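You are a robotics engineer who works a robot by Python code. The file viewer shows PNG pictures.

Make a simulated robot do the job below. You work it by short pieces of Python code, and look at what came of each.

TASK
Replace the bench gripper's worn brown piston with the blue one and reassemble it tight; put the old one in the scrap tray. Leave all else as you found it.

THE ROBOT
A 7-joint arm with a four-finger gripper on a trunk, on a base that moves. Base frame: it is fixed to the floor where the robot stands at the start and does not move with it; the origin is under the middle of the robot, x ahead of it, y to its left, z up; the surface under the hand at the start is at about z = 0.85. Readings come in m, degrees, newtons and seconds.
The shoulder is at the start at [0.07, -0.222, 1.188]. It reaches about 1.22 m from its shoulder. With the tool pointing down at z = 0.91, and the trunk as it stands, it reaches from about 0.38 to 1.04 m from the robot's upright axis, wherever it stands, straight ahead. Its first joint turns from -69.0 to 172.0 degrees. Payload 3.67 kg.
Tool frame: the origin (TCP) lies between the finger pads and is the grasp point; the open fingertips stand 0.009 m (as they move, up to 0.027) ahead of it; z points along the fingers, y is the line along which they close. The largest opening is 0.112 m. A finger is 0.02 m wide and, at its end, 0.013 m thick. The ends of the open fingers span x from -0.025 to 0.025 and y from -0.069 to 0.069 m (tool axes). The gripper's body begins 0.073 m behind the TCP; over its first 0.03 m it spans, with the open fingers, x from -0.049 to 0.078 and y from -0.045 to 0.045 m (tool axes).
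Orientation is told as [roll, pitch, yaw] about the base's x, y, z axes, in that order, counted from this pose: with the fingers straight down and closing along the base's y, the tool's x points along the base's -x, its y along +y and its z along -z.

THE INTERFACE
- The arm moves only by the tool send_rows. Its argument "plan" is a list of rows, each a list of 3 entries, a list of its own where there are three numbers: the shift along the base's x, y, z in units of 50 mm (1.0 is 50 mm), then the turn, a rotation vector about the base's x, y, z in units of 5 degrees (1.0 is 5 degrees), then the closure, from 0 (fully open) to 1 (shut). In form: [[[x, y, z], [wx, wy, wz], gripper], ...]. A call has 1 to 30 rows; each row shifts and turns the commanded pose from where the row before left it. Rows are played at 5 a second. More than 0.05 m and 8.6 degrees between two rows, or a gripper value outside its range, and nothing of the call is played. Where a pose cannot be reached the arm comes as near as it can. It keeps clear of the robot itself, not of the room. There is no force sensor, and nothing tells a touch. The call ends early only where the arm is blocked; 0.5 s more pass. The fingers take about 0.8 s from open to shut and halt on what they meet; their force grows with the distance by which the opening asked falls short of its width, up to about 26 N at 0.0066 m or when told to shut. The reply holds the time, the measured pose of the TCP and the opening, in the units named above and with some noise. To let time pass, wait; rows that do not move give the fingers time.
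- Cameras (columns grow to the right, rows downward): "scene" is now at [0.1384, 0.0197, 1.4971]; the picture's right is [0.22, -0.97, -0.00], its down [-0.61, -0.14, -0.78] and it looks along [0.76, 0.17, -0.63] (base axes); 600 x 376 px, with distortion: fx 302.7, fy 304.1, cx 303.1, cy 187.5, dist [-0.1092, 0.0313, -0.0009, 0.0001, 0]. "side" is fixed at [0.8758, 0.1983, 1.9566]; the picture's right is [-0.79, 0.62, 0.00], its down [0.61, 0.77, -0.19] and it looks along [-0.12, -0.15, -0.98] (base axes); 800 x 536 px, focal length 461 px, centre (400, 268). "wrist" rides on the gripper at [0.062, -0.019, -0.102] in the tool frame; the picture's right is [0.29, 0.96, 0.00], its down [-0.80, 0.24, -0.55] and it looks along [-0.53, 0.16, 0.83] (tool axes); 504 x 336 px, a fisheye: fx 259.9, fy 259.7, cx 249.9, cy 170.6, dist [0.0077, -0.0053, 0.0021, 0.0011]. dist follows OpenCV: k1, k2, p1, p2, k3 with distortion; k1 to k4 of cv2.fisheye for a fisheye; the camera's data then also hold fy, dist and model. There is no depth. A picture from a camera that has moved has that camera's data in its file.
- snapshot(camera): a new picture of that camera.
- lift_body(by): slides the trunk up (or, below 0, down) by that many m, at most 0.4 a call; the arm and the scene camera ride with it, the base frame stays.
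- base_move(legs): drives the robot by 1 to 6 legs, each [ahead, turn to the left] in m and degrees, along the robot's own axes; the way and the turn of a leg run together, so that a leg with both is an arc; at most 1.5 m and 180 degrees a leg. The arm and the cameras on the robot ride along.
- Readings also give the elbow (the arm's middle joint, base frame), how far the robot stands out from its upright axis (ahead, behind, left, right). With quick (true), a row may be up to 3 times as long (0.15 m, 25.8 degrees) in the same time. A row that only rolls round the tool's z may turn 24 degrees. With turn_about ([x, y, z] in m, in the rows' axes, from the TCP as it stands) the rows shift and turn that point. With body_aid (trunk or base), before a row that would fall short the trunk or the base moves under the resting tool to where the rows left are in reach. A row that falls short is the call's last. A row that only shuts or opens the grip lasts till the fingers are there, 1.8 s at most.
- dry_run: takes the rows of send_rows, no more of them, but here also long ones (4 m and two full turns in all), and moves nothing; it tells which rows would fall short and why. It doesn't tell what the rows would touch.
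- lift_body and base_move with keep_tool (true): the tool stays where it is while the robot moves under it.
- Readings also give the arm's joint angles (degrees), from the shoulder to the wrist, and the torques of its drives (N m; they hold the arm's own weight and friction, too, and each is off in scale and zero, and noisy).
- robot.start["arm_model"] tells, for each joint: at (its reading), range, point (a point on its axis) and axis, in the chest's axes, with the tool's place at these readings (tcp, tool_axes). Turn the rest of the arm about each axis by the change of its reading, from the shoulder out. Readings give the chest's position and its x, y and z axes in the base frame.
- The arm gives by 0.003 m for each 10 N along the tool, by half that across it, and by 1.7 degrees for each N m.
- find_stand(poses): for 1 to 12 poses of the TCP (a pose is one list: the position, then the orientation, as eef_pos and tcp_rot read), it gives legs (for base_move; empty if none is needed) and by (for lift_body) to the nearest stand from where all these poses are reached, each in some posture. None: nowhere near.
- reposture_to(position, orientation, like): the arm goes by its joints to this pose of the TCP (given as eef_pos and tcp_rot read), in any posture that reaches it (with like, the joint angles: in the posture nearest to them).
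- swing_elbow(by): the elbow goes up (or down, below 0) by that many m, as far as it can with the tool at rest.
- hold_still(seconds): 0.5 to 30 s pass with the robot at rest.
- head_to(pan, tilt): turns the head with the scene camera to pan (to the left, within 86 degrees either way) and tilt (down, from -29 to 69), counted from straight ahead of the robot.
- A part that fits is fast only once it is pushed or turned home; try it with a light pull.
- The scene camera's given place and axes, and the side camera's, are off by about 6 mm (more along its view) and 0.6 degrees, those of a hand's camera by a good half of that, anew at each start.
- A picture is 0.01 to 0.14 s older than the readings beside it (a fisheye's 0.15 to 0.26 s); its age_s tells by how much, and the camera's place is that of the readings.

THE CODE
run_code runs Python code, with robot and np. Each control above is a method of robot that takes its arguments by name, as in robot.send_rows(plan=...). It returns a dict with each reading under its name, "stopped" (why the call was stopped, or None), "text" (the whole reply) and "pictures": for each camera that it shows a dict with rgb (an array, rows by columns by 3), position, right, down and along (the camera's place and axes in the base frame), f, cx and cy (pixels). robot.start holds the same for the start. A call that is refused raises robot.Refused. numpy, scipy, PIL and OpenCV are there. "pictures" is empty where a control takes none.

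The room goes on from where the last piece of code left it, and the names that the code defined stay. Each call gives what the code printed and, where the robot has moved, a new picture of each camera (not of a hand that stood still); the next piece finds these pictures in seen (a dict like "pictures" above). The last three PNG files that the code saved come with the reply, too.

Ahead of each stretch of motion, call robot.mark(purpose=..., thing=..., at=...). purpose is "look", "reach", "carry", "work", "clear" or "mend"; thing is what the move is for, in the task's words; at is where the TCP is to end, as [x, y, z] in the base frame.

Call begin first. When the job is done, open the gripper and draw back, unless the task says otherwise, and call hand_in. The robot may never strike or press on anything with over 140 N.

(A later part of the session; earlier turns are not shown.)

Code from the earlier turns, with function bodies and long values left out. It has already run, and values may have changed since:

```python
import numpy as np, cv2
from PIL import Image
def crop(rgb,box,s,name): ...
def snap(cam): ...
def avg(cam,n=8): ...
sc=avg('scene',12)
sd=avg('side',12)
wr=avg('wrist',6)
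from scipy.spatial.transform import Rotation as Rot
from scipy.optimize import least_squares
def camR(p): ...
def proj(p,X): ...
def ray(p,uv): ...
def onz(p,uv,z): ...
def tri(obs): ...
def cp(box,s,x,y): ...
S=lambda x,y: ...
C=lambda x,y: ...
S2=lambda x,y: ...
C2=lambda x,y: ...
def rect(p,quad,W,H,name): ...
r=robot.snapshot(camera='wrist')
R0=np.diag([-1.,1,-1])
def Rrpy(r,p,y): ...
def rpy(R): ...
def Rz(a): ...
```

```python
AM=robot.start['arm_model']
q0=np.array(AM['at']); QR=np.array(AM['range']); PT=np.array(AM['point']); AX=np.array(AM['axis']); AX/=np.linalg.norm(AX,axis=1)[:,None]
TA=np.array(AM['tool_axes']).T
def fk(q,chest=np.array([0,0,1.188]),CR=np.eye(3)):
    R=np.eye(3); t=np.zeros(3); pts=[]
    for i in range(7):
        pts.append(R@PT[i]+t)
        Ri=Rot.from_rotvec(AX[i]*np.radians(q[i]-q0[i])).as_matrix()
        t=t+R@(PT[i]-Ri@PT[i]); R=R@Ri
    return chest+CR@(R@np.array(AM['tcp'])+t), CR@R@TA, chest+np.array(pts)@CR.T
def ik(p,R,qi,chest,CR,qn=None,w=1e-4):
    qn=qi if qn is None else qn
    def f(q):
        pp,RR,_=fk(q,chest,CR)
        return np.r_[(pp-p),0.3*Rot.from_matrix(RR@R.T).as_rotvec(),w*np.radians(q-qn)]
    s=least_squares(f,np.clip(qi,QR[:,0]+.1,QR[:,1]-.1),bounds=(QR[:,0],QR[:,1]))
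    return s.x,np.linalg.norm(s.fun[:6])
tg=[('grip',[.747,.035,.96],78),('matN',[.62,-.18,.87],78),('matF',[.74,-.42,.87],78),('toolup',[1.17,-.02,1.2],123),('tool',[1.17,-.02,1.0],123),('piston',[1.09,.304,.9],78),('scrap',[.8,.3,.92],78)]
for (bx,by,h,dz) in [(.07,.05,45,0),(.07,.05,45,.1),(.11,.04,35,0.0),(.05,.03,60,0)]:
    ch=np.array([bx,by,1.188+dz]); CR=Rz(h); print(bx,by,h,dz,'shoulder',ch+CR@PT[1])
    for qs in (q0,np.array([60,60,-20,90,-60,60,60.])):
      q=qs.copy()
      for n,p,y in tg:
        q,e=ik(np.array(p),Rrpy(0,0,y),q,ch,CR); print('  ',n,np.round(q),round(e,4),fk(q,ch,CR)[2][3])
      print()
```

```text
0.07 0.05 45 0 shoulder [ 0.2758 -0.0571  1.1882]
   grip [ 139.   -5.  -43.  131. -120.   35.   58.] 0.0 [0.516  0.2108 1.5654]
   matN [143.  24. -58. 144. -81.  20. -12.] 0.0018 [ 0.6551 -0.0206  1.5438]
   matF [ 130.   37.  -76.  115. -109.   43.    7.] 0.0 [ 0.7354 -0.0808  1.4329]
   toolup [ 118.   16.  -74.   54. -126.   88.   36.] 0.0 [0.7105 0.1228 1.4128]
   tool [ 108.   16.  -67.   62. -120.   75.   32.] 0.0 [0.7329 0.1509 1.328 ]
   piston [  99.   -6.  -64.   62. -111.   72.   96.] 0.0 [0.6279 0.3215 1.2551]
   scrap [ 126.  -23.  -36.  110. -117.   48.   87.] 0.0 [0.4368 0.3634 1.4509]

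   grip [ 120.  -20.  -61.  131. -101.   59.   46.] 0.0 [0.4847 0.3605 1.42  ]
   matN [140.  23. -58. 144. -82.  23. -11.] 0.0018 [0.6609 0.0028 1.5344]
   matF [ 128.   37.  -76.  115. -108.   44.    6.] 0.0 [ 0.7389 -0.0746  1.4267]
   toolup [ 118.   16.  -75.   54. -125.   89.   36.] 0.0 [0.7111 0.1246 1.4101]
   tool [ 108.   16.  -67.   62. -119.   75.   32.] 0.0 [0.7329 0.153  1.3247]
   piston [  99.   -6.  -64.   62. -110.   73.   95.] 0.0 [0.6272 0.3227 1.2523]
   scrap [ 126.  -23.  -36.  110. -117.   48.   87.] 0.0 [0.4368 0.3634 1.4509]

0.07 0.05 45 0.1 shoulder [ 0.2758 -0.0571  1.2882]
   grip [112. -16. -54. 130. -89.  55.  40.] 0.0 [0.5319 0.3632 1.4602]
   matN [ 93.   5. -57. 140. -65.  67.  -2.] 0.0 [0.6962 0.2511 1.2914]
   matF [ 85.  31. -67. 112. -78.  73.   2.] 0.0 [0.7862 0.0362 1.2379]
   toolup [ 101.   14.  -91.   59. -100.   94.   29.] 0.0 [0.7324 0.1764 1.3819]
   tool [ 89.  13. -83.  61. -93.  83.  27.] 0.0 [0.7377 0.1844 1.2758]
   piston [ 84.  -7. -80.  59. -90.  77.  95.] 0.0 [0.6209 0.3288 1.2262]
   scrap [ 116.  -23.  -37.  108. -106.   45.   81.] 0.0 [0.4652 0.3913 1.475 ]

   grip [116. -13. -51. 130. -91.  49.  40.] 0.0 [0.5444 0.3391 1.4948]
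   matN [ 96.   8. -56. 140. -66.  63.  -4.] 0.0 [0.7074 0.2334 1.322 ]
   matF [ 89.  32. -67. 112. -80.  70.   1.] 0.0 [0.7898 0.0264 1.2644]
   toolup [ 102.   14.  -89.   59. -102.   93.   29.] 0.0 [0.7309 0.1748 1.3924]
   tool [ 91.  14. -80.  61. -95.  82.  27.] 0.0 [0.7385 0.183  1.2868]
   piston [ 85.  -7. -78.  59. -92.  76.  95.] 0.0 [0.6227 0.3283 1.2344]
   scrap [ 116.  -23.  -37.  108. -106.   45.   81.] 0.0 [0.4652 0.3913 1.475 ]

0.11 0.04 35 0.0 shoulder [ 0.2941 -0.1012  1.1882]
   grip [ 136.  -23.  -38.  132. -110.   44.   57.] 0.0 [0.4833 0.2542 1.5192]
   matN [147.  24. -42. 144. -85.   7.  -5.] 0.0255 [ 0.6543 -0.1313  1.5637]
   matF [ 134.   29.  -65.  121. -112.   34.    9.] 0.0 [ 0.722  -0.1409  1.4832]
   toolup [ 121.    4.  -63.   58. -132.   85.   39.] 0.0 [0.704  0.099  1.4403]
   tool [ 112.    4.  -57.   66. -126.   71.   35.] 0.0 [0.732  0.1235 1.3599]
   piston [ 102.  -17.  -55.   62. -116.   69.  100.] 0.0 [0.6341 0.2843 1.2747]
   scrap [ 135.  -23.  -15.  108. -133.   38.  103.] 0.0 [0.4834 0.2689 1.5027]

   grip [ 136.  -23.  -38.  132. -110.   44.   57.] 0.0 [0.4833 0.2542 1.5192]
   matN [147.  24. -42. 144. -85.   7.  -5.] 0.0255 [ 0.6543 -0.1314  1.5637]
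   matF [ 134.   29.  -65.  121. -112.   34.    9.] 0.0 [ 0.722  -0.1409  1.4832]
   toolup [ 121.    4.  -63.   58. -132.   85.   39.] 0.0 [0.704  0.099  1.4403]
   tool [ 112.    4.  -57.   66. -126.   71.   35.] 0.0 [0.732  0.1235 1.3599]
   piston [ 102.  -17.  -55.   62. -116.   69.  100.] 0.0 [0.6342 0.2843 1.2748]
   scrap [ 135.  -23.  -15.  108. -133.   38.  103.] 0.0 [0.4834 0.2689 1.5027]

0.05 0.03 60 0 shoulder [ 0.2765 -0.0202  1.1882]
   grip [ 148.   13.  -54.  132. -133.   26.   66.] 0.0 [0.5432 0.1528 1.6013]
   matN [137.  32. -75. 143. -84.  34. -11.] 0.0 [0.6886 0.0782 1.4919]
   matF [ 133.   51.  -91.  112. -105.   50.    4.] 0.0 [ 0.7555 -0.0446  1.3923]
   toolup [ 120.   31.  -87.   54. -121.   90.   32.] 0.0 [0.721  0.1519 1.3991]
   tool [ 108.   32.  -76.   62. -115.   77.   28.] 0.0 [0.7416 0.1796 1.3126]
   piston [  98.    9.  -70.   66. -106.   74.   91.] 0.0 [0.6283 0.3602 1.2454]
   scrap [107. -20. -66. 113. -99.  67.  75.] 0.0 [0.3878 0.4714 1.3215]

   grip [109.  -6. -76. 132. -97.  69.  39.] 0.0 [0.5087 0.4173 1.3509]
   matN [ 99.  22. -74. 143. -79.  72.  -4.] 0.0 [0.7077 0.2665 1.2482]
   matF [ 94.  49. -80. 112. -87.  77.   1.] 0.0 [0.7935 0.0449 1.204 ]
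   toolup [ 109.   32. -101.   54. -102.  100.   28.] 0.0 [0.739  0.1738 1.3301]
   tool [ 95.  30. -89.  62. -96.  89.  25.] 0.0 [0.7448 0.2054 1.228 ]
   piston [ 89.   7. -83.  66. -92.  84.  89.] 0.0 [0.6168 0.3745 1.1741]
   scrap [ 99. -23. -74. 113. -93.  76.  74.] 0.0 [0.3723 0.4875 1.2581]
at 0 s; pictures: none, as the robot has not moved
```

```python
def ik_sw(p,R,sw,chest,CR,seeds):
    sh=chest+CR@PT[1]; w=p-R[:,2]*0.2215; a=(w-sh)/np.linalg.norm(w-sh)
    up=np.array([0,0,1.])-a*a[2]; up/=np.linalg.norm(up); rt=np.cross(a,up)
    def f(q):
        pp,RR,pts=fk(q,chest,CR); e=pts[3]-sh
        return np.r_[pp-p,0.3*Rot.from_matrix(RR@R.T).as_rotvec(),0.1*(np.arctan2(e@rt,e@up)-np.radians(sw))]
    out=[]
    for s in seeds:
        r=least_squares(f,s); out.append((r.x,np.linalg.norm(r.fun)))
    return out
seeds=[np.array([150,40,-90,100,-170,40,100.]),np.array([150,40,-90,100,10,-40,-80.])]
for (bx,by,h,dz) in [(.11,.05,30,0.0),(.11,.05,30,0.1),(.07,.05,45,.1)]:
    ch=np.array([bx,by,1.188+dz]); CR=Rz(h); print(bx,by,h,dz,'shoulder',ch+CR@PT[1])
    for sw in (0,30,60,80):
      print(' sw',sw)
      for n,p,y in tg:
        o=ik_sw(np.array(p),Rrpy(0,0,y),sw,ch,CR,seeds); print('  ',n,*[(np.round(q),round(e,3)) for q,e in o[:1]],fk(o[0][0],ch,CR)[2][3])
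```

```text
52]
   scrap (array([ 130.,   17.,   26.,  106., -229.,   41.,  179.]), np.float64(0.0)) [ 0.6985 -0.0186  1.4878]
 sw 60
   grip (array([ 144.,   58.,   24.,  130., -259.,   62.,  186.]), np.float64(0.0)) [ 0.6662 -0.3849  1.4026]
   matN (array([ 206.,   68.,  -56.,  147., -282.,   58.,  177.]), np.float64(0.0)) [ 0.4787 -0.5615  1.3489]
   matF (array([ 231.,   60.,  -80.,  120., -266.,   59.,  133.]), np.float64(0.0)) [ 0.3668 -0.5987  1.3374]
   toolup (array([ 127.,   43.,   42.,   54., -237.,   90.,   87.]), np.float64(0.0)) [ 0.7383 -0.2321  1.4049]
   tool (array([ 115.,   48.,   45.,   62., -243.,   76.,   91.]), np.float64(0.0)) [ 0.7627 -0.2572  1.3191]
   piston (array([ 101.,   27.,   56.,   58., -246.,   72.,  156.]), np.float64(0.0)) [ 0.7946 -0.0506  1.2583]
   scrap (array([ 114.,   34.,   52.,  106., -256.,   63.,  193.]), np.float64(0.0)) [ 0.7758 -0.133   1.3504]
 sw 80
   grip (array([ 117.,   72.,   58.,  130., -267.,   80.,  188.]), np.float64(0.0)) [ 0.6794 -0.4351  1.2601]
   matN (array([ 261.,   72.,  -99.,  147., -284.,   78.,  172.]), np.float64(0.0)) [ 0.4272 -0.6068  1.2027]
   matF (array([ 264.,   60.,  -99.,  120., -275.,   77.,  133.]), np.float64(0.0)) [ 0.32   -0.6263  1.2045]
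   toolup (array([ 117.,   48.,   67.,   54., -254.,   98.,   91.]), np.float64(0.0)) [ 0.7566 -0.2537  1.3432]
   tool (array([ 101.,   53.,   73.,   62., -260.,   86.,   95.]), np.float64(0.0)) [ 0.7681 -0.2837  1.2451]
   piston (array([  91.,   30.,   79.,   58., -263.,   81.,  159.]), np.float64(0.0)) [ 0.8014 -0.0752  1.1897]
   scrap (array([  97.,   41.,   76.,  106., -268.,   79.,  196.]), np.float64(0.0)) [ 0.7965 -0.1736  1.2279]
0.11 0.05 30 0.1 shoulder [ 0.281  -0.1067  1.2882]
 sw 0
   grip (array([ 139.,    9.,  -10.,  129., -180.,    9.,  119.]), np.float64(0.0)) [0.6403 0.0026 1.6498]
   matN (array([ 134.,   33.,  -28.,  142., -180.,  -16.,   90.]), np.float64(0.0)) [ 0.7139 -0.2003  1.5632]
   matF (array([ 149.,   47.,  -50.,  116., -180.,    9.,   68.]), np.float64(0.0)) [ 0.6484 -0.3575  1.5599]
   toolup (array([ 130.,   19.,  -15.,   60., -180.,   67.,   63.]), np.float64(0.0)) [ 0.7154 -0.0643  1.5733]
   tool (array([ 117.,   22.,  -11.,   62., -360.,  -53.,  243.]), np.float64(0.0)) [ 0.7644 -0.0595  1.4777]
   piston (array([ 106.,    3.,   -1.,   55., -180.,   51.,  129.]), np.float64(0.0)) [0.7362 0.1244 1.394 ]
   scrap (array([ 127.,   -6.,    5.,  104., -180.,   23.,  140.]), np.float64(0.0)) [0.6265 0.1641 1.5694]
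 sw 30
   grip (array([ 140.,   35.,    5.,  129., -257.,   30.,  187.]), np.float64(0.0)) [ 0.6915 -0.2085  1.593 ]
   matN (array([ 152.,   57.,  -28.,  142., -125.,  -32.,   23.]), np.float64(0.0)) [ 0.6359 -0.4176  1.5099]
   matF (array([ 184.,   61.,  -62.,  116., -259.,   29.,  134.]), np.float64(0.0)) [ 0.5194 -0.5144  1.5088]
   toolup (array([ 130.,   34.,   11.,   60., -211.,   71.,   78.]), np.float64(0.0)) [ 0.7302 -0.1722  1.5445]
   tool (array([ 117.,   37.,   16.,   62., -396.,  -58.,  261.]), np.float64(0.0)) [ 0.7731 -0.1718  1.4476]
   piston (array([ 103.,   16.,   27.,   55., -217.,   56.,  146.]), np.float64(0.0)) [0.7764 0.0347 1.3682]
   scrap (array([ 121.,   15.,   25.,  104., -237.,   35.,  185.]), np.float64(0.0)) [0.7321 0.0118 1.5211]
 sw 60
   grip (array([ 129.,   60.,   28.,  129., -271.,   58.,  191.]), np.float64(0.0)) [ 0.7051 -0.3702  1.438 ]
   matN (array([ 207.,   78.,  -67.,  142., -117.,  -57.,    2.]), np.float64(0.0)) [ 0.5197 -0.5638  1.3642]
   matF (array([ 241.,   67.,  -96.,  116., -275.,   55.,  136.]), np.float64(0.0)) [ 0.3951 -0.6088  1.3692]
   toolup (array([ 122.,   46.,   43.,   60., -240.,   83.,   90.]), np.float64(0.0)) [ 0.7497 -0.2503  1.4657]
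   tool (array([ 106.,   49.,   49.,   62., -426.,  -71.,  272.]), np.float64(0.0)) [ 0.775  -0.2544  1.3654]
   piston (array([  93.,   26.,   57.,   55., -248.,   67.,  156.]), np.float64(0.0)) [ 0.7974 -0.0353  1.2975]
   scrap (array([ 106.,   33.,   51.,  104., -263.,   58.,  196.]), np.float64(0.0)) [ 0.7925 -0.1129  1.389 ]
 sw 80
   grip (array([  98.,   72.,   67.,  129., -278.,   76.,  190.]), np.float64(0.0)) [ 0.6911 -0.4283  1.2998]
   matN (array([ 284.,   73., -134.,  142., -117.,  -75.,   -8.]), np.float64(0.0)) [ 0.4362 -0.6014  1.2342]
   matF (array([ 277.,   62., -118.,  116., -283.,   72.,  133.]), np.float64(0.0)) [ 0.3317 -0.6237  1.2447]
   toolup (array([ 110.,   52.,   69.,   60., -257.,   92.,   93.]), np.float64(0.0)) [ 0.7626 -0.275   1.3955]
   tool (array([  92.,   54.,   78.,   62., -444.,  -81.,  275.]), np.float64(0.0)) [ 0.7721 -0.2816  1.2922]
   piston (array([  84.,   29.,   79.,   55., -266.,   76.,  158.]), np.float64(0.0)) [ 0.7976 -0.0614  1.2345]
   scrap (array([ 89.,  40.,  75., 104., -95., -75.,  16.]), np.float64(0.0)) [ 0.799  -0.1637  1.2711]
0.07 0.05 45 0.1 shoulder [ 0.2758 -0.0571  1.2882]
 sw 0
   grip (array([ 143.,   22.,  -27.,  130., -180.,    8.,  113.]), np.float64(0.0)) [0.6431 0.0147 1.6511]
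   matN (array([ 150.,   47.,  -51.,  140., -180.,  -13.,   82.]), np.float64(0.0)) [ 0.6905 -0.2052  1.567 ]
   matF (array([ 170.,   55.,  -78.,  112., -180.,   13.,   64.]), np.float64(0.0)) [ 0.6299 -0.3339  1.5521]
   toolup (array([ 136.,   33.,  -29.,   59., -180.,   67.,   59.]), np.float64(0.0)) [ 0.713  -0.0389  1.5714]
   tool (array([ 122.,   38.,  -21.,   61., -180.,   54.,   59.]), np.float64(0.0)) [ 0.7617 -0.0369  1.4758]
   piston (array([ 109.,   20.,   -7.,   59., -360.,  -49.,  306.]), np.float64(0.0)) [0.7388 0.1483 1.4115]
   scrap (array([ 128.,    8.,   -7.,  108., -180.,   20.,  136.]), np.float64(0.0)) [0.6335 0.1866 1.5787]
 sw 30
   grip (array([ 155.,   46.,  -19.,  130., -259.,   30.,  183.]), np.float64(0.0)) [ 0.6724 -0.2014  1.5941]
   matN (array([ 190.,   60.,  -72.,  140., -121.,  -31.,   12.]), np.float64(0.0)) [ 0.587  -0.4094  1.5134]
   matF (array([ 213.,   56.,  -95.,  112., -252.,   30.,  123.]), np.float64(0.0)) [ 0.4959 -0.4783  1.5022]
   toolup (array([ 141.,   46.,   -6.,   59., -211.,   72.,   75.]), np.float64(0.0)) [ 0.7217 -0.1465  1.5428]
   tool (array([ 126.,   52.,    3.,   61., -216.,   59.,   77.]), np.float64(0.0)) [ 0.7641 -0.1485  1.446 ]
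   piston (array([ 107.,   34.,   21.,   59., -398.,  -54.,  324.]), np.float64(0.0)) [0.7774 0.0481 1.3833]
   scrap (array([ 127.,   32.,   13.,  108., -240.,   34.,  184.]), np.float64(0.0)) [0.7311 0.0229 1.529 ]
 sw 60
   grip (array([ 170.,   71.,  -17.,  130., -272.,   58.,  186.]), np.float64(0.0)) [ 0.669  -0.3645  1.4386]
   matN (array([ 247.,   60., -109.,  140., -114.,  -57.,   -8.]), np.float64(0.0)) [ 0.4569 -0.5395  1.367 ]
   matF (array([ 253.,   51., -110.,  112., -272.,   55.,  129.]), np.float64(0.0)) [ 0.3715 -0.5636  1.3659]
   toolup (array([ 137.,   60.,   23.,   59., -240.,   83.,   86.]), np.float64(0.0)) [ 0.7366 -0.2249  1.4648]
   tool (array([ 116.,   66.,   37.,   61., -246.,   71.,   88.]), np.float64(0.0)) [ 0.7614 -0.2304  1.3645]
   piston (array([  96.,   45.,   54.,   59., -429.,  -66.,  335.]), np.float64(0.0)) [ 0.796  -0.0295  1.3062]
   scrap (array([ 113.,   52.,   42.,  108., -265.,   58.,  195.]), np.float64(0.0)) [ 0.7836 -0.11    1.3933]
 sw 80
   grip (array([ 233.,   86.,  -69.,  130., -278.,   76.,  184.]), np.float64(0.0)) [ 0.6486 -0.4211  1.2998]
   matN (array([ 276.,   52., -124.,  140., -116.,  -74.,  -17.]), np.float64(0.0)) [ 0.3726 -0.5667  1.2365]
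   matF (array([ 275.,   45., -114.,  112., -281.,   72.,  126.]), np.float64(0.0)) [ 0.3108 -0.5753  1.2443]
   toolup (array([ 124.,   68.,   53.,   59., -257.,   92.,   90.]), np.float64(0.0)) [ 0.7481 -0.2501  1.3952]
   tool (array([  94.,   71.,   76.,   61., -264.,   81.,   91.]), np.float64(0.0)) [ 0.7571 -0.2572  1.2919]
   piston (array([  83.,   49.,   82.,   59., -447.,  -76.,  337.]), np.float64(0.0)) [ 0.7946 -0.058   1.2374]
   scrap (array([  89.,   61.,   75.,  108., -276.,   75.,  195.]), np.float64(0.0)) [ 0.7859 -0.1631  1.2723]
at 0 s; pictures: none, as the robot has not moved
```

```python
def toolcam(p,tcp,R):
    return R.T@(p['position']-tcp), R.T@camR(p)
tc,Rc=toolcam(wr,np.array(robot.start['eef_pos']),Rrpy(0,0,0)); print(tc); print(Rc)
camT=dict(wr); camT['position']=tc; camT['right'],camT['down'],camT['along']=Rc.T
def show(p,box,s,name,pts=[],lines=[],gain=1.0,gamma=1.0):
    x0,y0,x1,y1=box
    M=np.float32([[1/s,0,x0+.5/s-.5],[0,1/s,y0+.5/s-.5]])
    im=cv2.warpAffine(p['rgb'],M,(int((x1-x0)*s),int((y1-y0)*s)),flags=cv2.INTER_CUBIC|cv2.WARP_INVERSE_MAP)
    if gain!=1 or gamma!=1: im=np.clip(255*gain*(im/255.)**gamma,0,255).astype(np.uint8)
    im=np.ascontiguousarray(im)
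    T=lambda uv:np.round(((uv-[x0,y0]+.5)*s-.5)*16).astype(np.int32)
    for L in lines:
        L=np.array(L,float); D=np.concatenate([np.linspace(L[i],L[i+1],8) for i in range(len(L)-1)])
        cv2.polylines(im,[T(proj(p,D))],False,(255,255,0),1,cv2.LINE_AA,4)
    if len(pts):
        for uv in T(proj(p,pts)): cv2.circle(im,tuple(int(a) for a in uv),40,(255,0,0),1,cv2.LINE_AA,4)
    if name: Image.fromarray(im).save(name)
    return im
pads=[[x,y,.009] for x in(-.025,-.005,.005,.025) for y in(-.056,.056)]
show(camT,(0,0,504,336),3,'a.png',pts=pads+[[0,0,0]],gamma=.7)
ch=np.array([.085,.027,1.188]); CR=Rz(35)
qa,e=ik(np.array([.757,-.45,1.118]),Rrpy(0,0,0),q0,ch,CR); print(np.round(qa),e)
for sw in(25,35,45):
  for n,p,y in [('in',[.74,-.02,1.07],78)]+tg+[('matM',[.72,-.25,.87],78)]:
    o=ik_sw(np.array(p),Rrpy(0,0,y),sw,ch,CR,[np.array([140,40,5,110,-70,-45,0.])]); print(sw,n,np.round(o[0][0]),round(o[0][1],3))
qb=ik_sw(np.array([.74,-.02,1.07]),Rrpy(0,0,78),35,ch,CR,[np.array([140,40,5,110,-70,-45,0.])])[0][0]
for s in np.linspace(0,1,7):
    p,R,pts=fk(qa+(qb-qa)*s,ch,CR); print(p,np.round(rpy(R)),pts[3])
```

```text
[ 0.0605 -0.0188 -0.1027]
[[ 0.2883 -0.7982 -0.5289]
 [ 0.9575  0.2399  0.16  ]
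 [-0.0008 -0.5526  0.8335]]
[ 138.   12.  -84.  113. -131.   60.  104.] 2.6474434922855785e-08
25 in [171.  28. -12. 130. -39. -41. -30.] 0.0
25 grip [154.  30.  -4. 129. -53. -32. -13.] 0.0
25 matN [ 169.   44.  -39.  145. -101.  -25.    7.] 0.0
25 matF [186.  49. -65. 119. -59. -29. -60.] 0.0
25 toolup [ 134.   32.    3.   51.  -25.  -80. -106.] 0.0
25 tool [ 125.   36.    6.   59.  -28.  -64. -103.] 0.0
25 piston [110.  18.  20.  54. -29. -61. -38.] 0.0
25 scrap [132.  16.  19. 104. -42. -39.  -7.] 0.0
25 matM [172.  46. -44. 131. -74. -25. -27.] 0.0
35 in [173.  36.  -9. 130. -49. -48. -20.] 0.0
35 grip [155.  39.   1. 129. -63. -40.  -5.] 0.0
35 matN [ 177.   51.  -42.  145. -100.  -34.    3.] 0.0
35 matF [198.  53. -69. 119. -69. -37. -53.] 0.0
35 toolup [ 133.   36.   12.   51.  -34.  -83. -102.] 0.0
35 tool [124.  41.  15.  59. -38. -67. -98.] 0.0
35 piston [108.  22.  30.  54. -40. -63. -33.] 0.0
35 scrap [129.  23.  27. 104. -54. -45.   1.] 0.0
35 matM [181.  53. -47. 131. -81. -35. -23.] 0.0
45 in [174.  45.  -4. 130. -57. -55. -13.] 0.0
45 grip [154.  48.   6. 129. -71. -49.   1.] 0.0
45 matN [ 189.   58.  -47.  145. -100.  -44.    1.] 0.0
45 matF [212.  55. -74. 119. -77. -46. -49.] 0.0
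45 toolup [132.  40.  23.  51. -43. -85. -99.] 0.0
45 tool [122.  46.  26.  59. -48. -71. -95.] 0.0
45 piston [106.  26.  40.  54. -50. -67. -30.] 0.0
45 scrap [124.  30.  35. 104. -63. -52.   7.] 0.0
45 matM [193.  58. -52. 131. -86. -44. -22.] 0.0
[ 0.757 -0.45   1.118] [-0.  0. -0.] [ 0.6302 -0.0396  1.5566]
[ 0.8264 -0.4119  1.0422] [ -3. -13.  16.] [ 0.6167 -0.089   1.5758]
[ 0.8747 -0.3512  0.9966] [-11. -19.  28.] [ 0.6004 -0.1374  1.5899]
[ 0.8925 -0.2751  0.9765] [-17. -18.  38.] [ 0.5821 -0.1847  1.599 ]
[ 0.8757 -0.1877  0.9804] [-17. -12.  46.] [ 0.562  -0.2307  1.6033]
[ 0.8238 -0.0973  1.0111] [-11.  -4.  59.] [ 0.5408 -0.2755  1.6027]
[ 0.74 -0.02  1.07] [ 0. -0. 78.] [ 0.5189 -0.319   1.5972]
at 0 s; pictures: a.png
```

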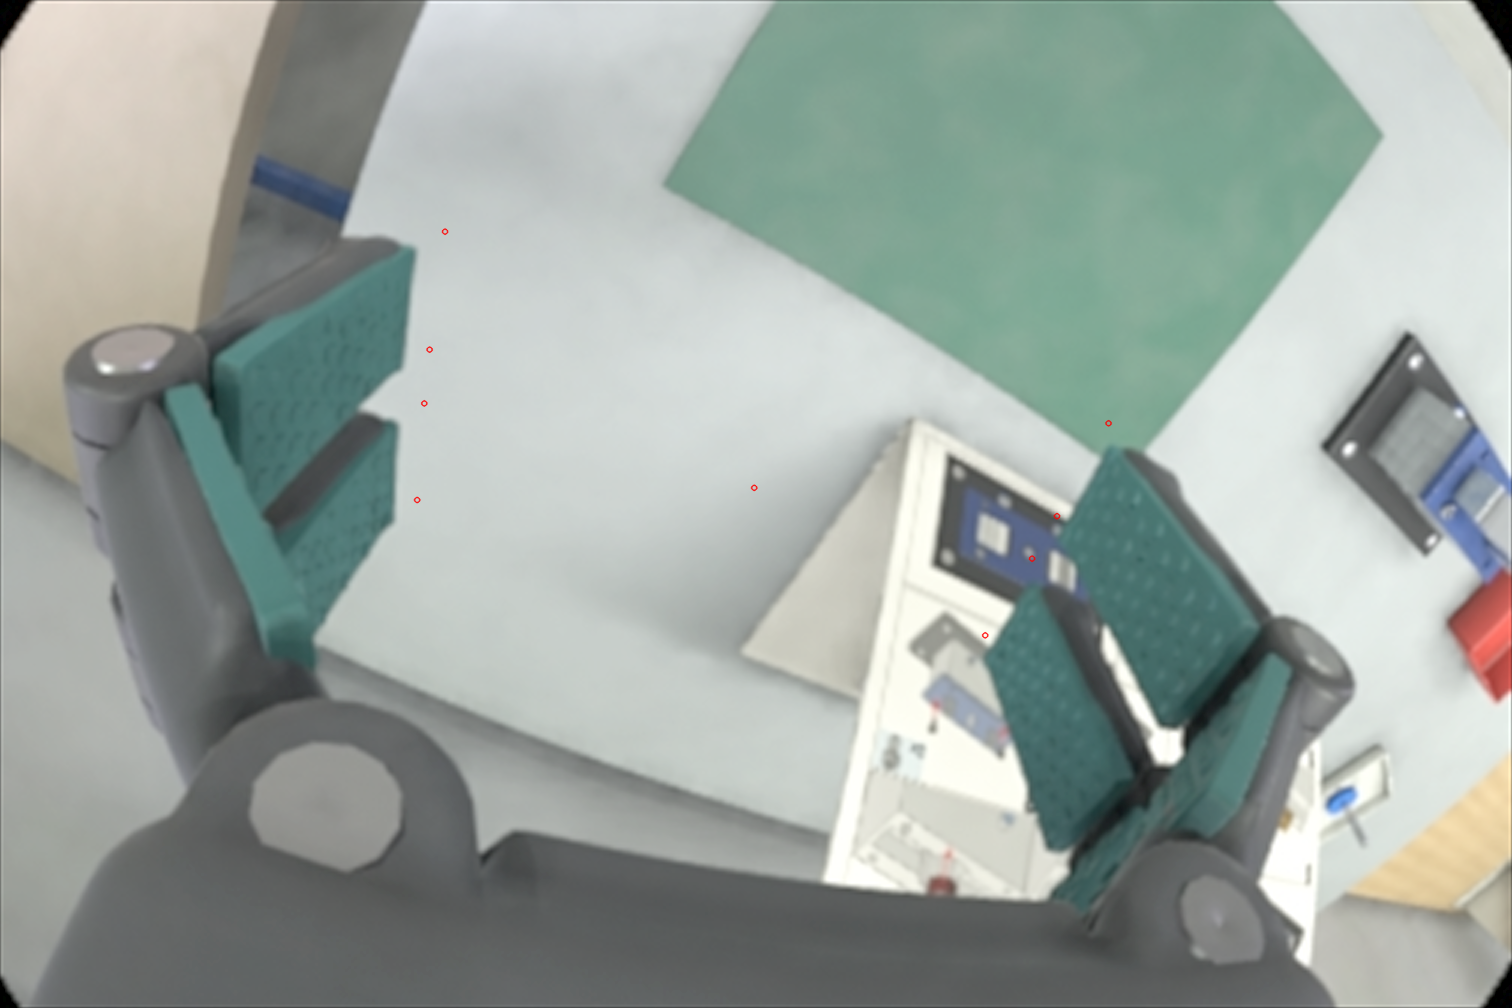

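```python
tg2=[('in',[.74,0,1.07],78),('hi',[.74,0,1.15],78),('grip',[.747,.035,.95],78),('matM',[.72,-.25,.87],78),('matMhi',[.72,-.25,1.03],78),('matF',[.68,-.42,.87],78),('toolup',[1.17,-.02,1.15],123),('piston',[1.09,.304,.9],78),('scrap',[.8,.3,.92],78)]
for (bx,by,h,dz) in [(.121,.027,25,0),(.121,.027,25,.1),(.16,.02,15,.0),(.16,.02,15,.1),(.20,.0,0,.1)]:
  ch=np.array([bx,by,1.188+dz]); CR=Rz(h); print(bx,by,h,dz,'shoulder',ch+CR@PT[1])
  for sw in(35,):
    for n,p,y in tg2:
      o=ik_sw(np.array(p),Rrpy(0,0,y),sw,ch,CR,[np.array([140,40,5,110,-70,-45,0.])]); print('  ',sw,n,np.round(o[0][0]),round(o[0][1],3))
```

```text
0.121 0.027 25 0 shoulder [ 0.2777 -0.144   1.1882]
   35 in [162.  33.  11. 129. -49. -48. -14.] 0.0
   35 hi [169.  31.  11. 126. -41. -55. -21.] 0.0
   35 grip [145.  32.  15. 128. -65. -39.  -0.] 0.0
   35 matM [165.  51. -26. 133. -84. -34. -17.] 0.0
   35 matMhi [183.  38. -28. 134. -56. -43. -39.] 0.0
   35 matF [191.  52. -59. 129. -79. -35. -44.] 0.0
   35 toolup [128.  29.  21.  55. -35. -78. -99.] 0.0
   35 piston [107.  10.  34.  52. -40. -64. -32.] 0.0
   35 scrap [126.  13.  35. 102. -53. -46.   2.] 0.0
0.121 0.027 25 0.1 shoulder [ 0.2777 -0.144   1.2882]
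   35 in [151.  34.  11. 131. -63. -40.  -4.] 0.0
   35 hi [160.  33.  11. 130. -52. -46. -13.] 0.0
   35 grip [133.  33.  16. 127. -80. -35.  12.] 0.0
   35 matM [ 150.   58.  -19.  129. -101.  -32.   -5.] 0.0
   35 matMhi [173.  46. -28. 134. -73. -37. -26.] 0.0
   35 matF [186.  63. -60. 125. -94. -32. -32.] 0.0
   35 toolup [123.  31.  22.  59. -37. -70. -97.] 0.0
   35 piston [ 99.   9.  33.  48. -41. -60. -33.] 0.0
   35 scrap [117.  11.  33. 100. -60. -40.   7.] 0.0
0.16 0.02 15 0.0 shoulder [ 0.2847 -0.1756  1.1882]
   35 in [154.  27.  25. 129. -49. -48. -11.] 0.0
   35 hi [161.  28.  26. 126. -41. -55. -17.] 0.0
   35 grip [139.  24.  28. 128. -64. -40.   3.] 0.0
   35 matM [151.  46.  -8. 135. -86. -34. -11.] 0.0
   35 matMhi [173.  37. -11. 136. -56. -43. -34.] 0.0
   35 matF [175.  52. -39. 132. -82. -35. -37.] 0.0
   35 toolup [125.  19.  29.  56. -35. -77. -96.] 0.0
   35 piston [105.  -2.  37.  49. -39. -65. -31.] 0.0
   35 scrap [124.   2.  42.  99. -52. -47.   3.] 0.0
0.16 0.02 15 0.1 shoulder [ 0.2847 -0.1756  1.2882]
   35 in [143.  27.  24. 130. -63. -40.  -1.] 0.0
   35 hi [152.  27.  25. 129. -52. -46.  -9.] 0.0
   35 grip [128.  22.  26. 126. -79. -35.  14.] 0.0
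   35 matM [ 135.   50.   -1.  131. -103.  -33.    2.] 0.0
   35 matMhi [160.  43. -10. 136. -74. -36. -20.] 0.0
   35 matF [163.  61. -34. 128. -99. -32. -25.] 0.0
   35 toolup [120.  20.  29.  60. -37. -70. -95.] 0.0
   35 piston [ 98.  -3.  35.  45. -40. -61. -32.] 0.0
   35 scrap [116.  -0.  39.  97. -58. -41.   7.] 0.0
0.2 0.0 0 0.1 shoulder [ 0.2698 -0.2212  1.2882]
   35 in [136.  13.  41. 126. -60. -41.   0.] 0.0
   35 hi [144.  16.  43. 125. -50. -47.  -7.] 0.0
   35 grip [124.   6.  38. 121. -74. -36.  13.] 0.0
   35 matM [ 123.   33.   17.  130. -101.  -32.    6.] 0.0
   35 matMhi [145.  33.  14. 135. -73. -37. -16.] 0.0
   35 matF [ 136.   50.   -2.  129. -100.  -32.  -17.] 0.0
   35 toolup [116.   3.  38.  53. -37. -72. -94.] 0.0
   35 piston [ 91. -25.  35.  28. -37. -69. -36.] 0.0
   35 scrap [115. -17.  46.  90. -54. -44.   4.] 0.0
at 0 s; pictures: none, as the robot has not moved
```

```python
def brief(r):
    print('t',r['t'],'stopped',r['stopped'],'pos',r['eef_pos'],'rot',r['tcp_rot'],'open',r['opening'],'q',r['joint angles'])
pl=Rz(-18)@(np.array([.735,-.03,1.10])-[.1475,.023,0]); print(pl)
ql=ik_sw(pl,Rrpy(0,0,60),35,np.array([0,0,1.268]),np.eye(3),[np.array([140,40,5,110,-70,-45,0.])])[0][0]; print(ql)
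robot.mark(purpose='reach',thing="bench gripper's finger",at=[.735,-.03,1.10])
r=robot.lift_body(by=0.08); brief(r)
r=robot.reposture_to(position=[float(a) for a in pl],orientation=[0,0,60],like=[float(a) for a in ql]); print(r['text'])
```

```text
[ 0.5424 -0.232   1.1   ]
[153.6243  30.8854  17.0743 131.9004 -56.3692 -43.1983  -9.2211]
t 1.6 stopped None pos [0.758, -0.4502, 1.1975] rot [0.1, 0.1, 0.0] open 0.112 q [125.9, -20.1, -57.3, 93.4, -124.0, 72.6, 122.0]
t: 5.9
eef_pos: [0.5423, -0.2321, 1.1001]
tcp_rot: [0.1, 0.1, 60.0]
opening: 0.112
joint angles: [153.9, 30.4, 16.8, 131.8, -55.7, -42.9, -9.8]
joint torques: [28.49, -7.03, 10.85, -3.06, -0.38, -0.56, -0.15]
elbow: [0.3021, -0.4763, 1.6582]
trunk travel left (down, up): [-0.716, 0.124]
robot x, y, heading: [0.0009, -0.0009, -0.0]
stands out: [0.622, 0.28, 0.3, 0.564]
chest position: [0.0006, -0.0013, 1.2683]
chest axes: [[1.0, 0.0, -0.0003], [0.0, 1.0, 0.0003], [0.0003, -0.0003, 1.0]]
head pan, tilt: [12.9, 38.8]
at 6 s; pictures: scene, wrist, side
```

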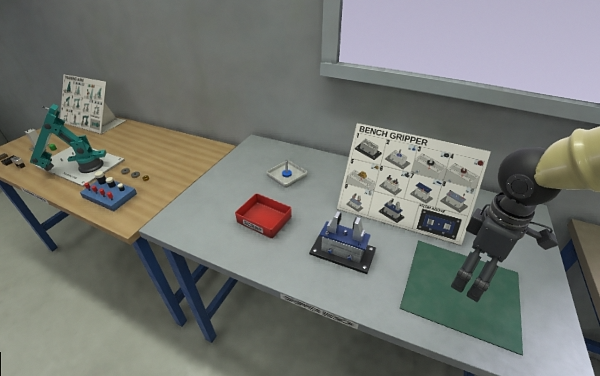

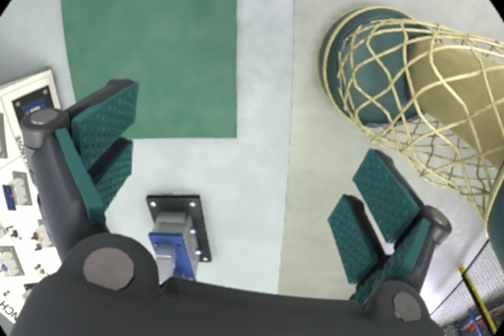

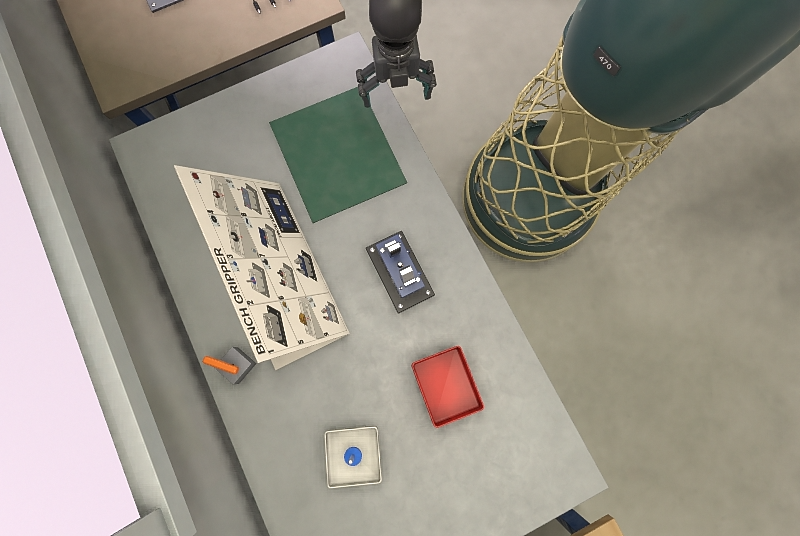

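```python
V={}
def keep(name,r,n=6):
    V[name]=dict(r={k:v for k,v in r.items() if k not in('pictures','text')},w=avg('wrist',n),sc=avg('scene',3),sd=avg('side',3))
    return V[name]
V['start']=dict(r={k:v for k,v in robot.start.items() if k not in('pictures','text')},w=wr,sc=sc,sd=sd)
keep('rep',r)
r=robot.base_move(legs=[[0.15,18]]); brief(r)
r=robot.head_to(pan=-20,tilt=48); print(r['text'])
v=keep('in1',r)
show(v['w'],(0,0,504,336),3,'a.png')
```

```text
t 7.9 stopped None pos [0.7331, -0.0353, 1.1004] rot [0.0, 0.0, 77.6] open 0.112 q [153.8, 30.4, 16.7, 131.9, -55.7, -42.8, -9.7]
t: 9.3
eef_pos: [0.7336, -0.0351, 1.1]
tcp_rot: [0.0, 0.0, 77.8]
opening: 0.112
joint angles: [153.8, 30.3, 16.7, 131.9, -55.7, -42.8, -9.7]
joint torques: [29.47, -8.63, 9.93, -3.18, -0.52, -0.46, -0.06]
elbow: [0.5792, -0.3379, 1.661]
trunk travel left (down, up): [-0.716, 0.124]
robot x, y, heading: [0.1466, 0.0227, 17.7]
stands out: [0.621, 0.28, 0.3, 0.564]
chest position: [0.1469, 0.0233, 1.2673]
chest axes: [[0.9527, 0.304, -0.0001], [-0.304, 0.9527, 0.0004], [0.0002, -0.0004, 1.0]]
head pan, tilt: [-20.0, 48.0]
at 9 s; pictures: scene, wrist, side, a.png
```

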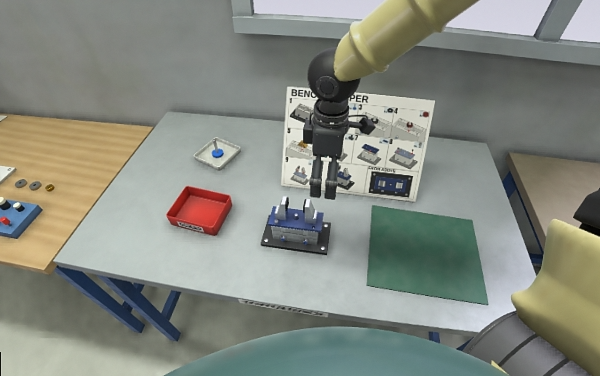

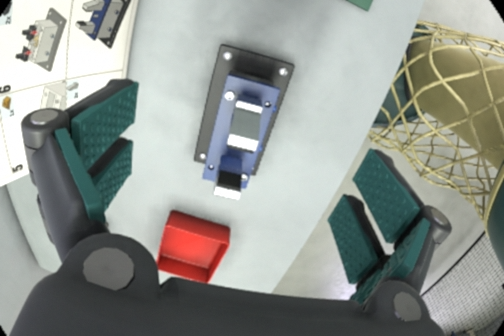

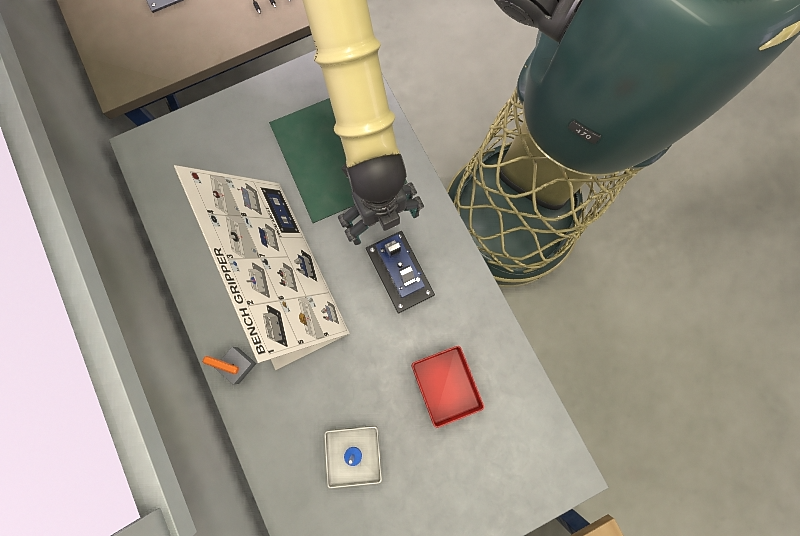

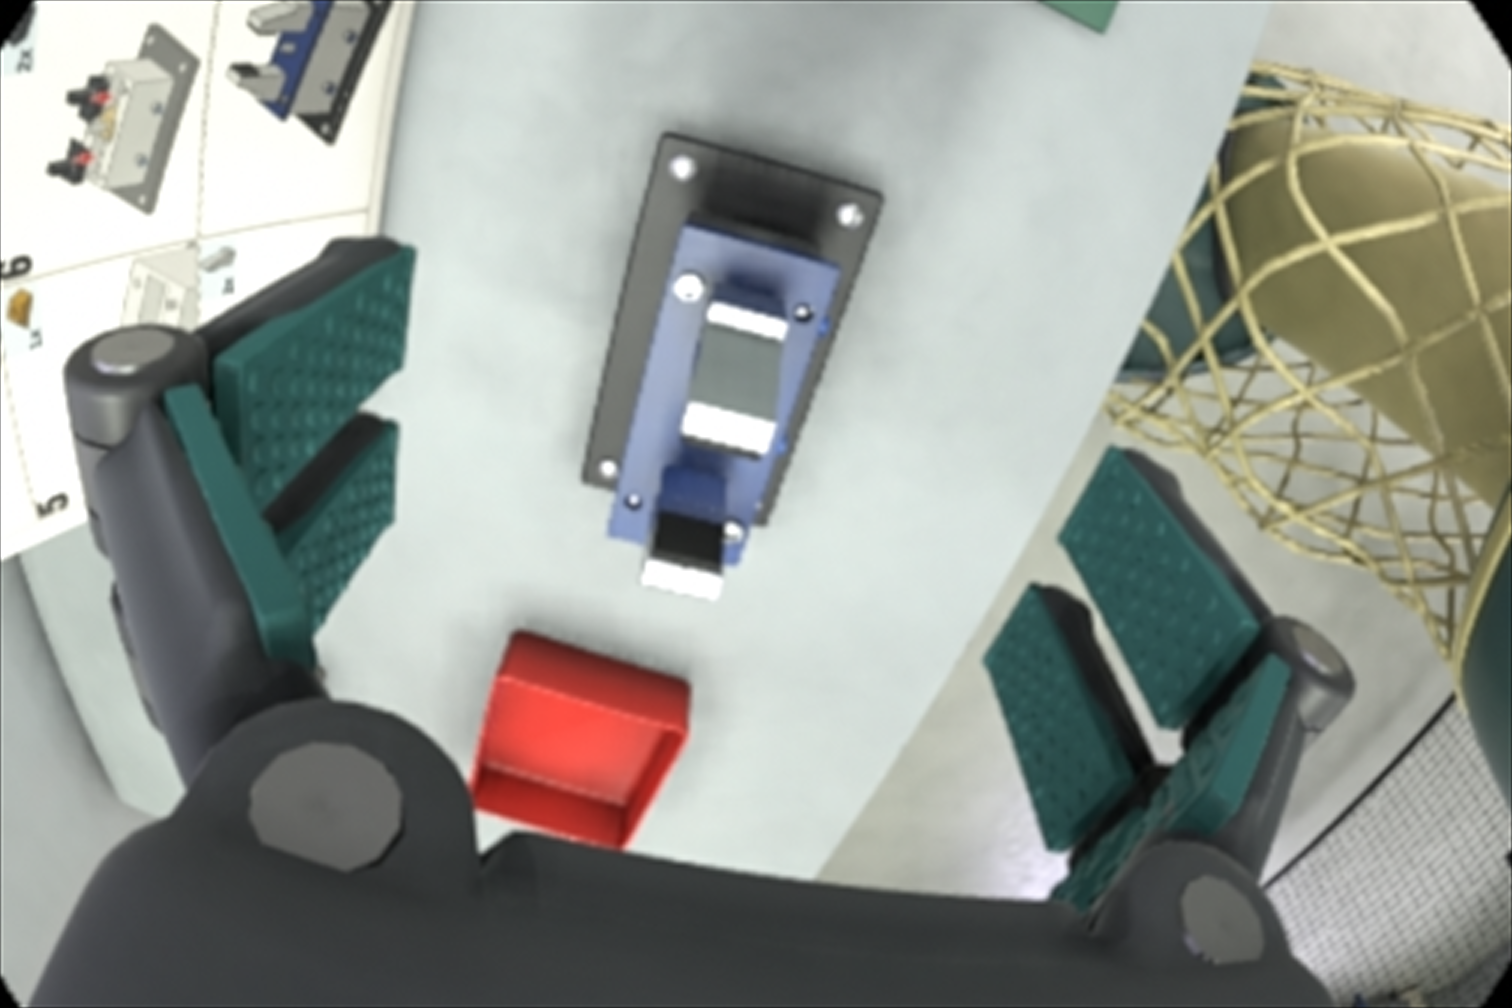

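```python
show(v['w'],(185,35,305,205),7,'a.png',gamma=1.3)
show(v['sc'],(255,185,340,260),12,'b.png')
show(v['sc'],(275,80,445,210),8,'c.png')
for k in V:
    a,b=toolcam(V[k]['w'],np.array(V[k]['r']['eef_pos']),Rrpy(*V[k]['r']['tcp_rot'])); print(k,a,Rot.from_matrix(b@Rc.T).as_rotvec(degrees=True))
```

```text
start [ 0.0605 -0.0188 -0.1027] [0. 0. 0.]
rep [ 0.0633 -0.0192 -0.1011] [ 0.0524 -0.1769 -0.0498]
in1 [ 0.0619 -0.0178 -0.102 ] [-0.1086 -0.0247  0.1936]
at 9 s; pictures: a.png, b.png, c.png
```

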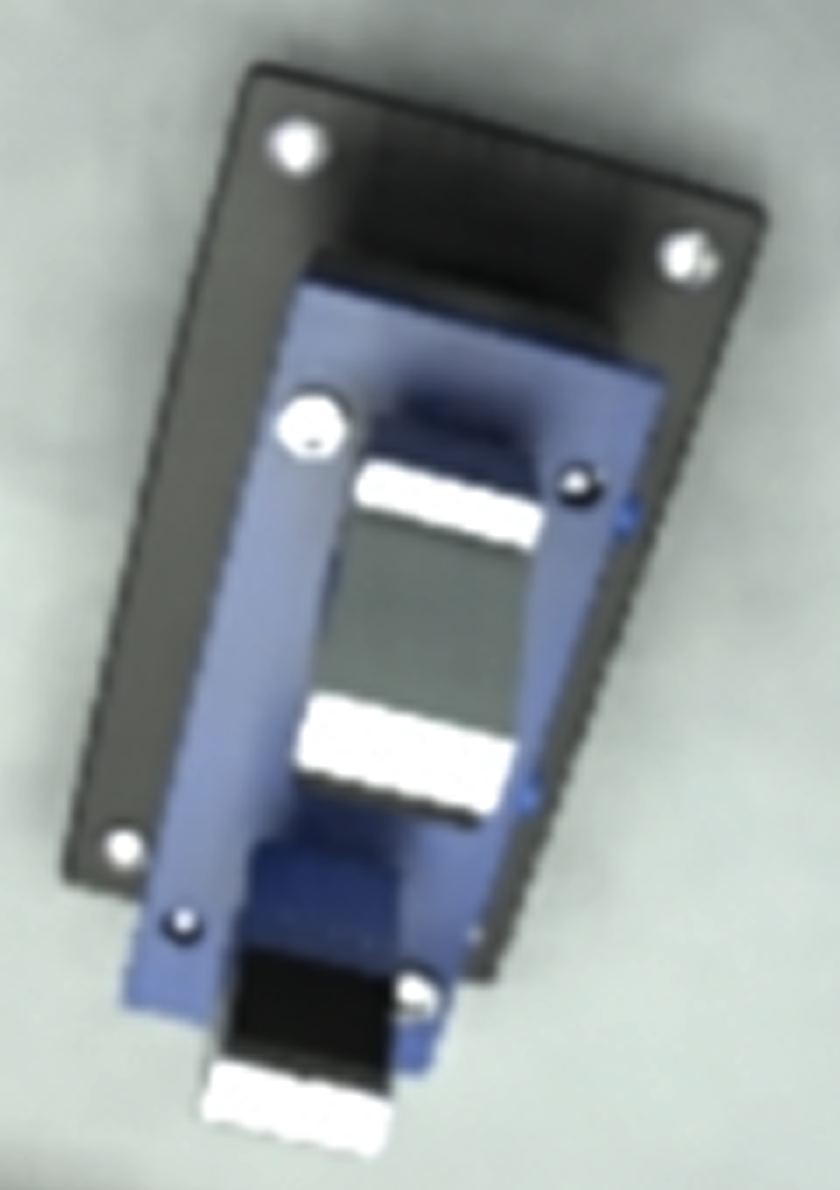

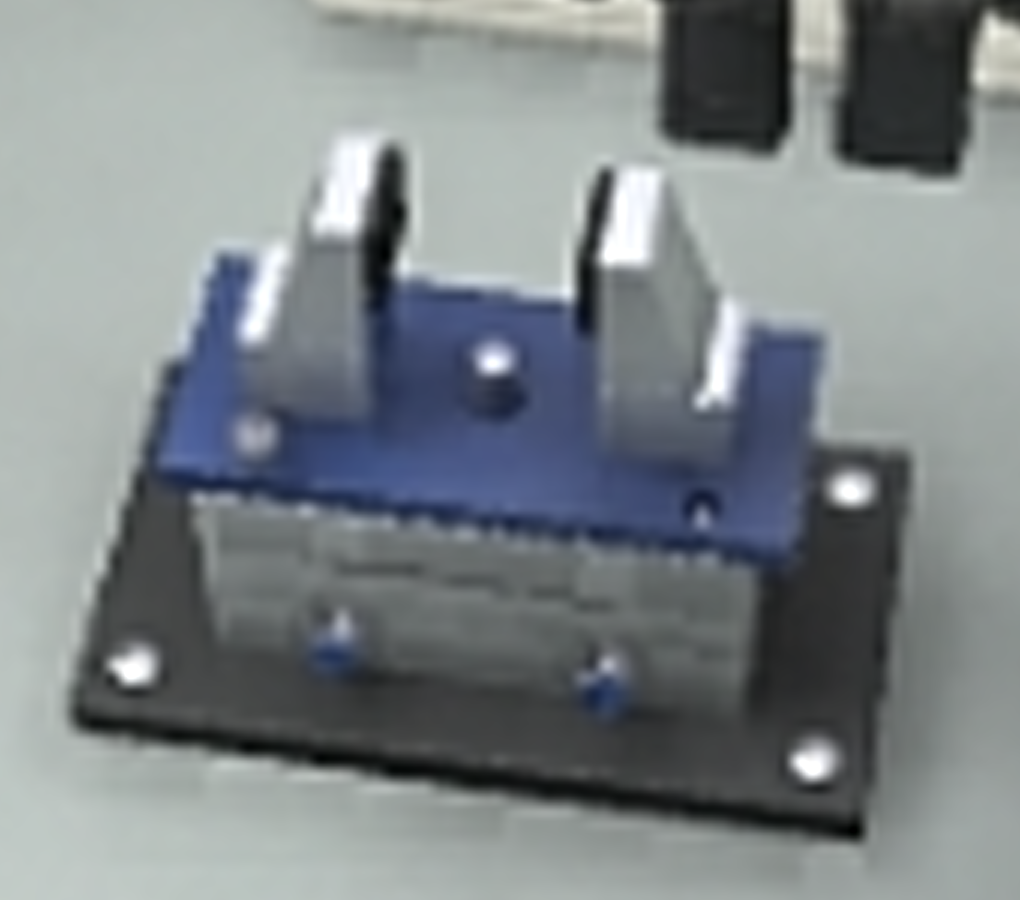

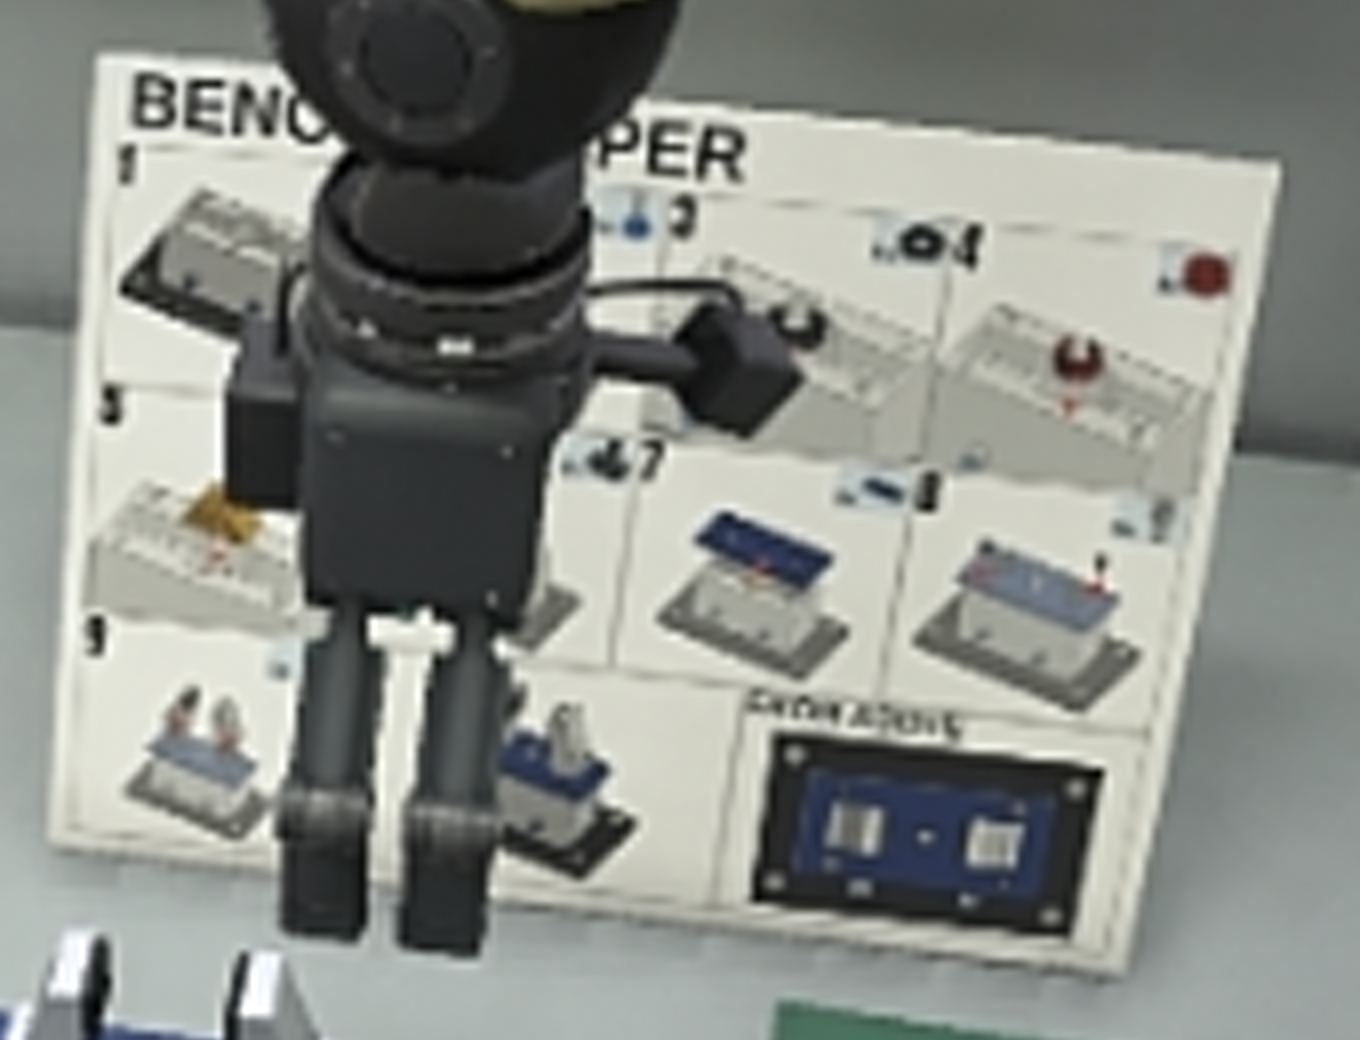

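```python
cmd=dict(p=np.array([.7334,-.0352,1.1002]),R=Rrpy(0,0,77.7),g=0.0)
LOG=[]
def rows_to(ways,step=0.03,rstep=8.0,ease=True,start=None):
    """ways: list of (pos or None, R / yaw or None, closure or None[, step]); rows along the polyline"""
    c=dict(start or cmd); plan=[]
    for k,w in enumerate(ways):
        p=c['p'] if w[0] is None else np.array(w[0],float)
        R=c['R'] if w[1] is None else (Rrpy(0,0,w[1]) if np.isscalar(w[1]) else w[1])
        g=c['g'] if w[2] is None else w[2]
        st=w[3] if len(w)>3 else step
        d=p-c['p']; rv=Rot.from_matrix(R@c['R'].T).as_rotvec(degrees=True)
        n=max(1,int(np.ceil(max(np.linalg.norm(d)/st,np.linalg.norm(rv)/rstep)-1e-6)))
        fr=np.ones(n)
        if ease and n>=3:
            if k==0: fr=np.r_[.5,fr]
            if k==len(ways)-1: fr=np.r_[fr,.4]
        fr/=fr.sum(); cs=np.cumsum(fr)
        for f,s in zip(fr,cs):
            plan.append([[float(a) for a in d*f/.05],[float(a) for a in rv*f/5],float(np.clip(c['g']+(g-c['g'])*s,0,1))])
        c=dict(p=p,R=R,g=g)
    return plan,c
def play(plan,c,**kw):
    global cmd
    for i in range(0,len(plan),30):
        r=robot.send_rows(plan=plan[i:i+30],**kw)
        if r['stopped'] or 'short' in r['text']:
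            print('!!',r['text']); break
    cmd=c
    e=np.array(r['eef_pos'])-c['p']; er=Rot.from_matrix(Rrpy(*r['tcp_rot'])@c['R'].T).as_rotvec(degrees=True)
    LOG.append(dict(cmd=dict(c),r={k:v for k,v in r.items() if k not in('pictures','text')}))
    print('t %.1f rows %d cmd'%(r['t'],len(plan)),c['p'],np.round(rpy(c['R']),1),'err mm',np.round(e*1e3,1),'deg',np.round(er,1),'open',r['opening'],'q',np.round(r['joint angles']).astype(int),'tq',r['joint torques'],'chest z',r['chest position'][2])
    return r
def go(*ways,**kw):
    plan,c=rows_to(list(ways),**kw); return play(plan,c)
def keep(name,r,n=6):
    V[name]=dict(r={k:v for k,v in r.items() if k not in('pictures','text')},w=avg('wrist',n),sc=avg('scene',3),sd=avg('side',3),cmd=dict(cmd))
    return V[name]
def mark(p,t,at): robot.mark(purpose=p,thing=t,at=[round(float(a),4) for a in at])
mark('reach',"bench gripper's right finger",[.7398,-.0025,.96])
r=go(([.7398,-.0025,1.035],78.3,0.5),step=0.02)
v=keep('in2',r); print(r['text'])
show(v['w'],(0,0,504,336),3,'a.png')
```

```text
t 10.9 rows 6 cmd [ 0.7398 -0.0025  1.035 ] [ 0.   0.  78.3] err mm [1.5 1.9 0.3] deg [-0.1  0.3 -0.2] open 0.0561 q [145  24  18 130 -59 -35  -5] tq [31.56, -4.6, 7.38, -1.02, -0.38, -0.61, -0.11] chest z 1.2677
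t: 10.9
eef_pos: [0.7413, -0.0006, 1.0353]
tcp_rot: [0.3, 0.2, 78.1]
opening: 0.0561
joint angles: [144.9, 24.3, 17.6, 129.8, -59.4, -35.2, -4.6]
joint torques: [31.56, -4.6, 7.38, -1.02, -0.38, -0.61, -0.11]
elbow: [0.6294, -0.269, 1.6415]
joints allow a turn about the tool's z of: [230.0, -180.0]
trunk travel left (down, up): [-0.716, 0.124]
robot x, y, heading: [0.1466, 0.0227, 17.7]
stands out: [0.628, 0.28, 0.3, 0.511]
chest position: [0.1468, 0.0235, 1.2677]
chest axes: [[0.9527, 0.3039, -0.0001], [-0.3039, 0.9527, 0.0002], [0.0001, -0.0002, 1.0]]
head pan, tilt: [-20.0, 48.0]
at 11 s; pictures: scene, wrist, side, a.png
```

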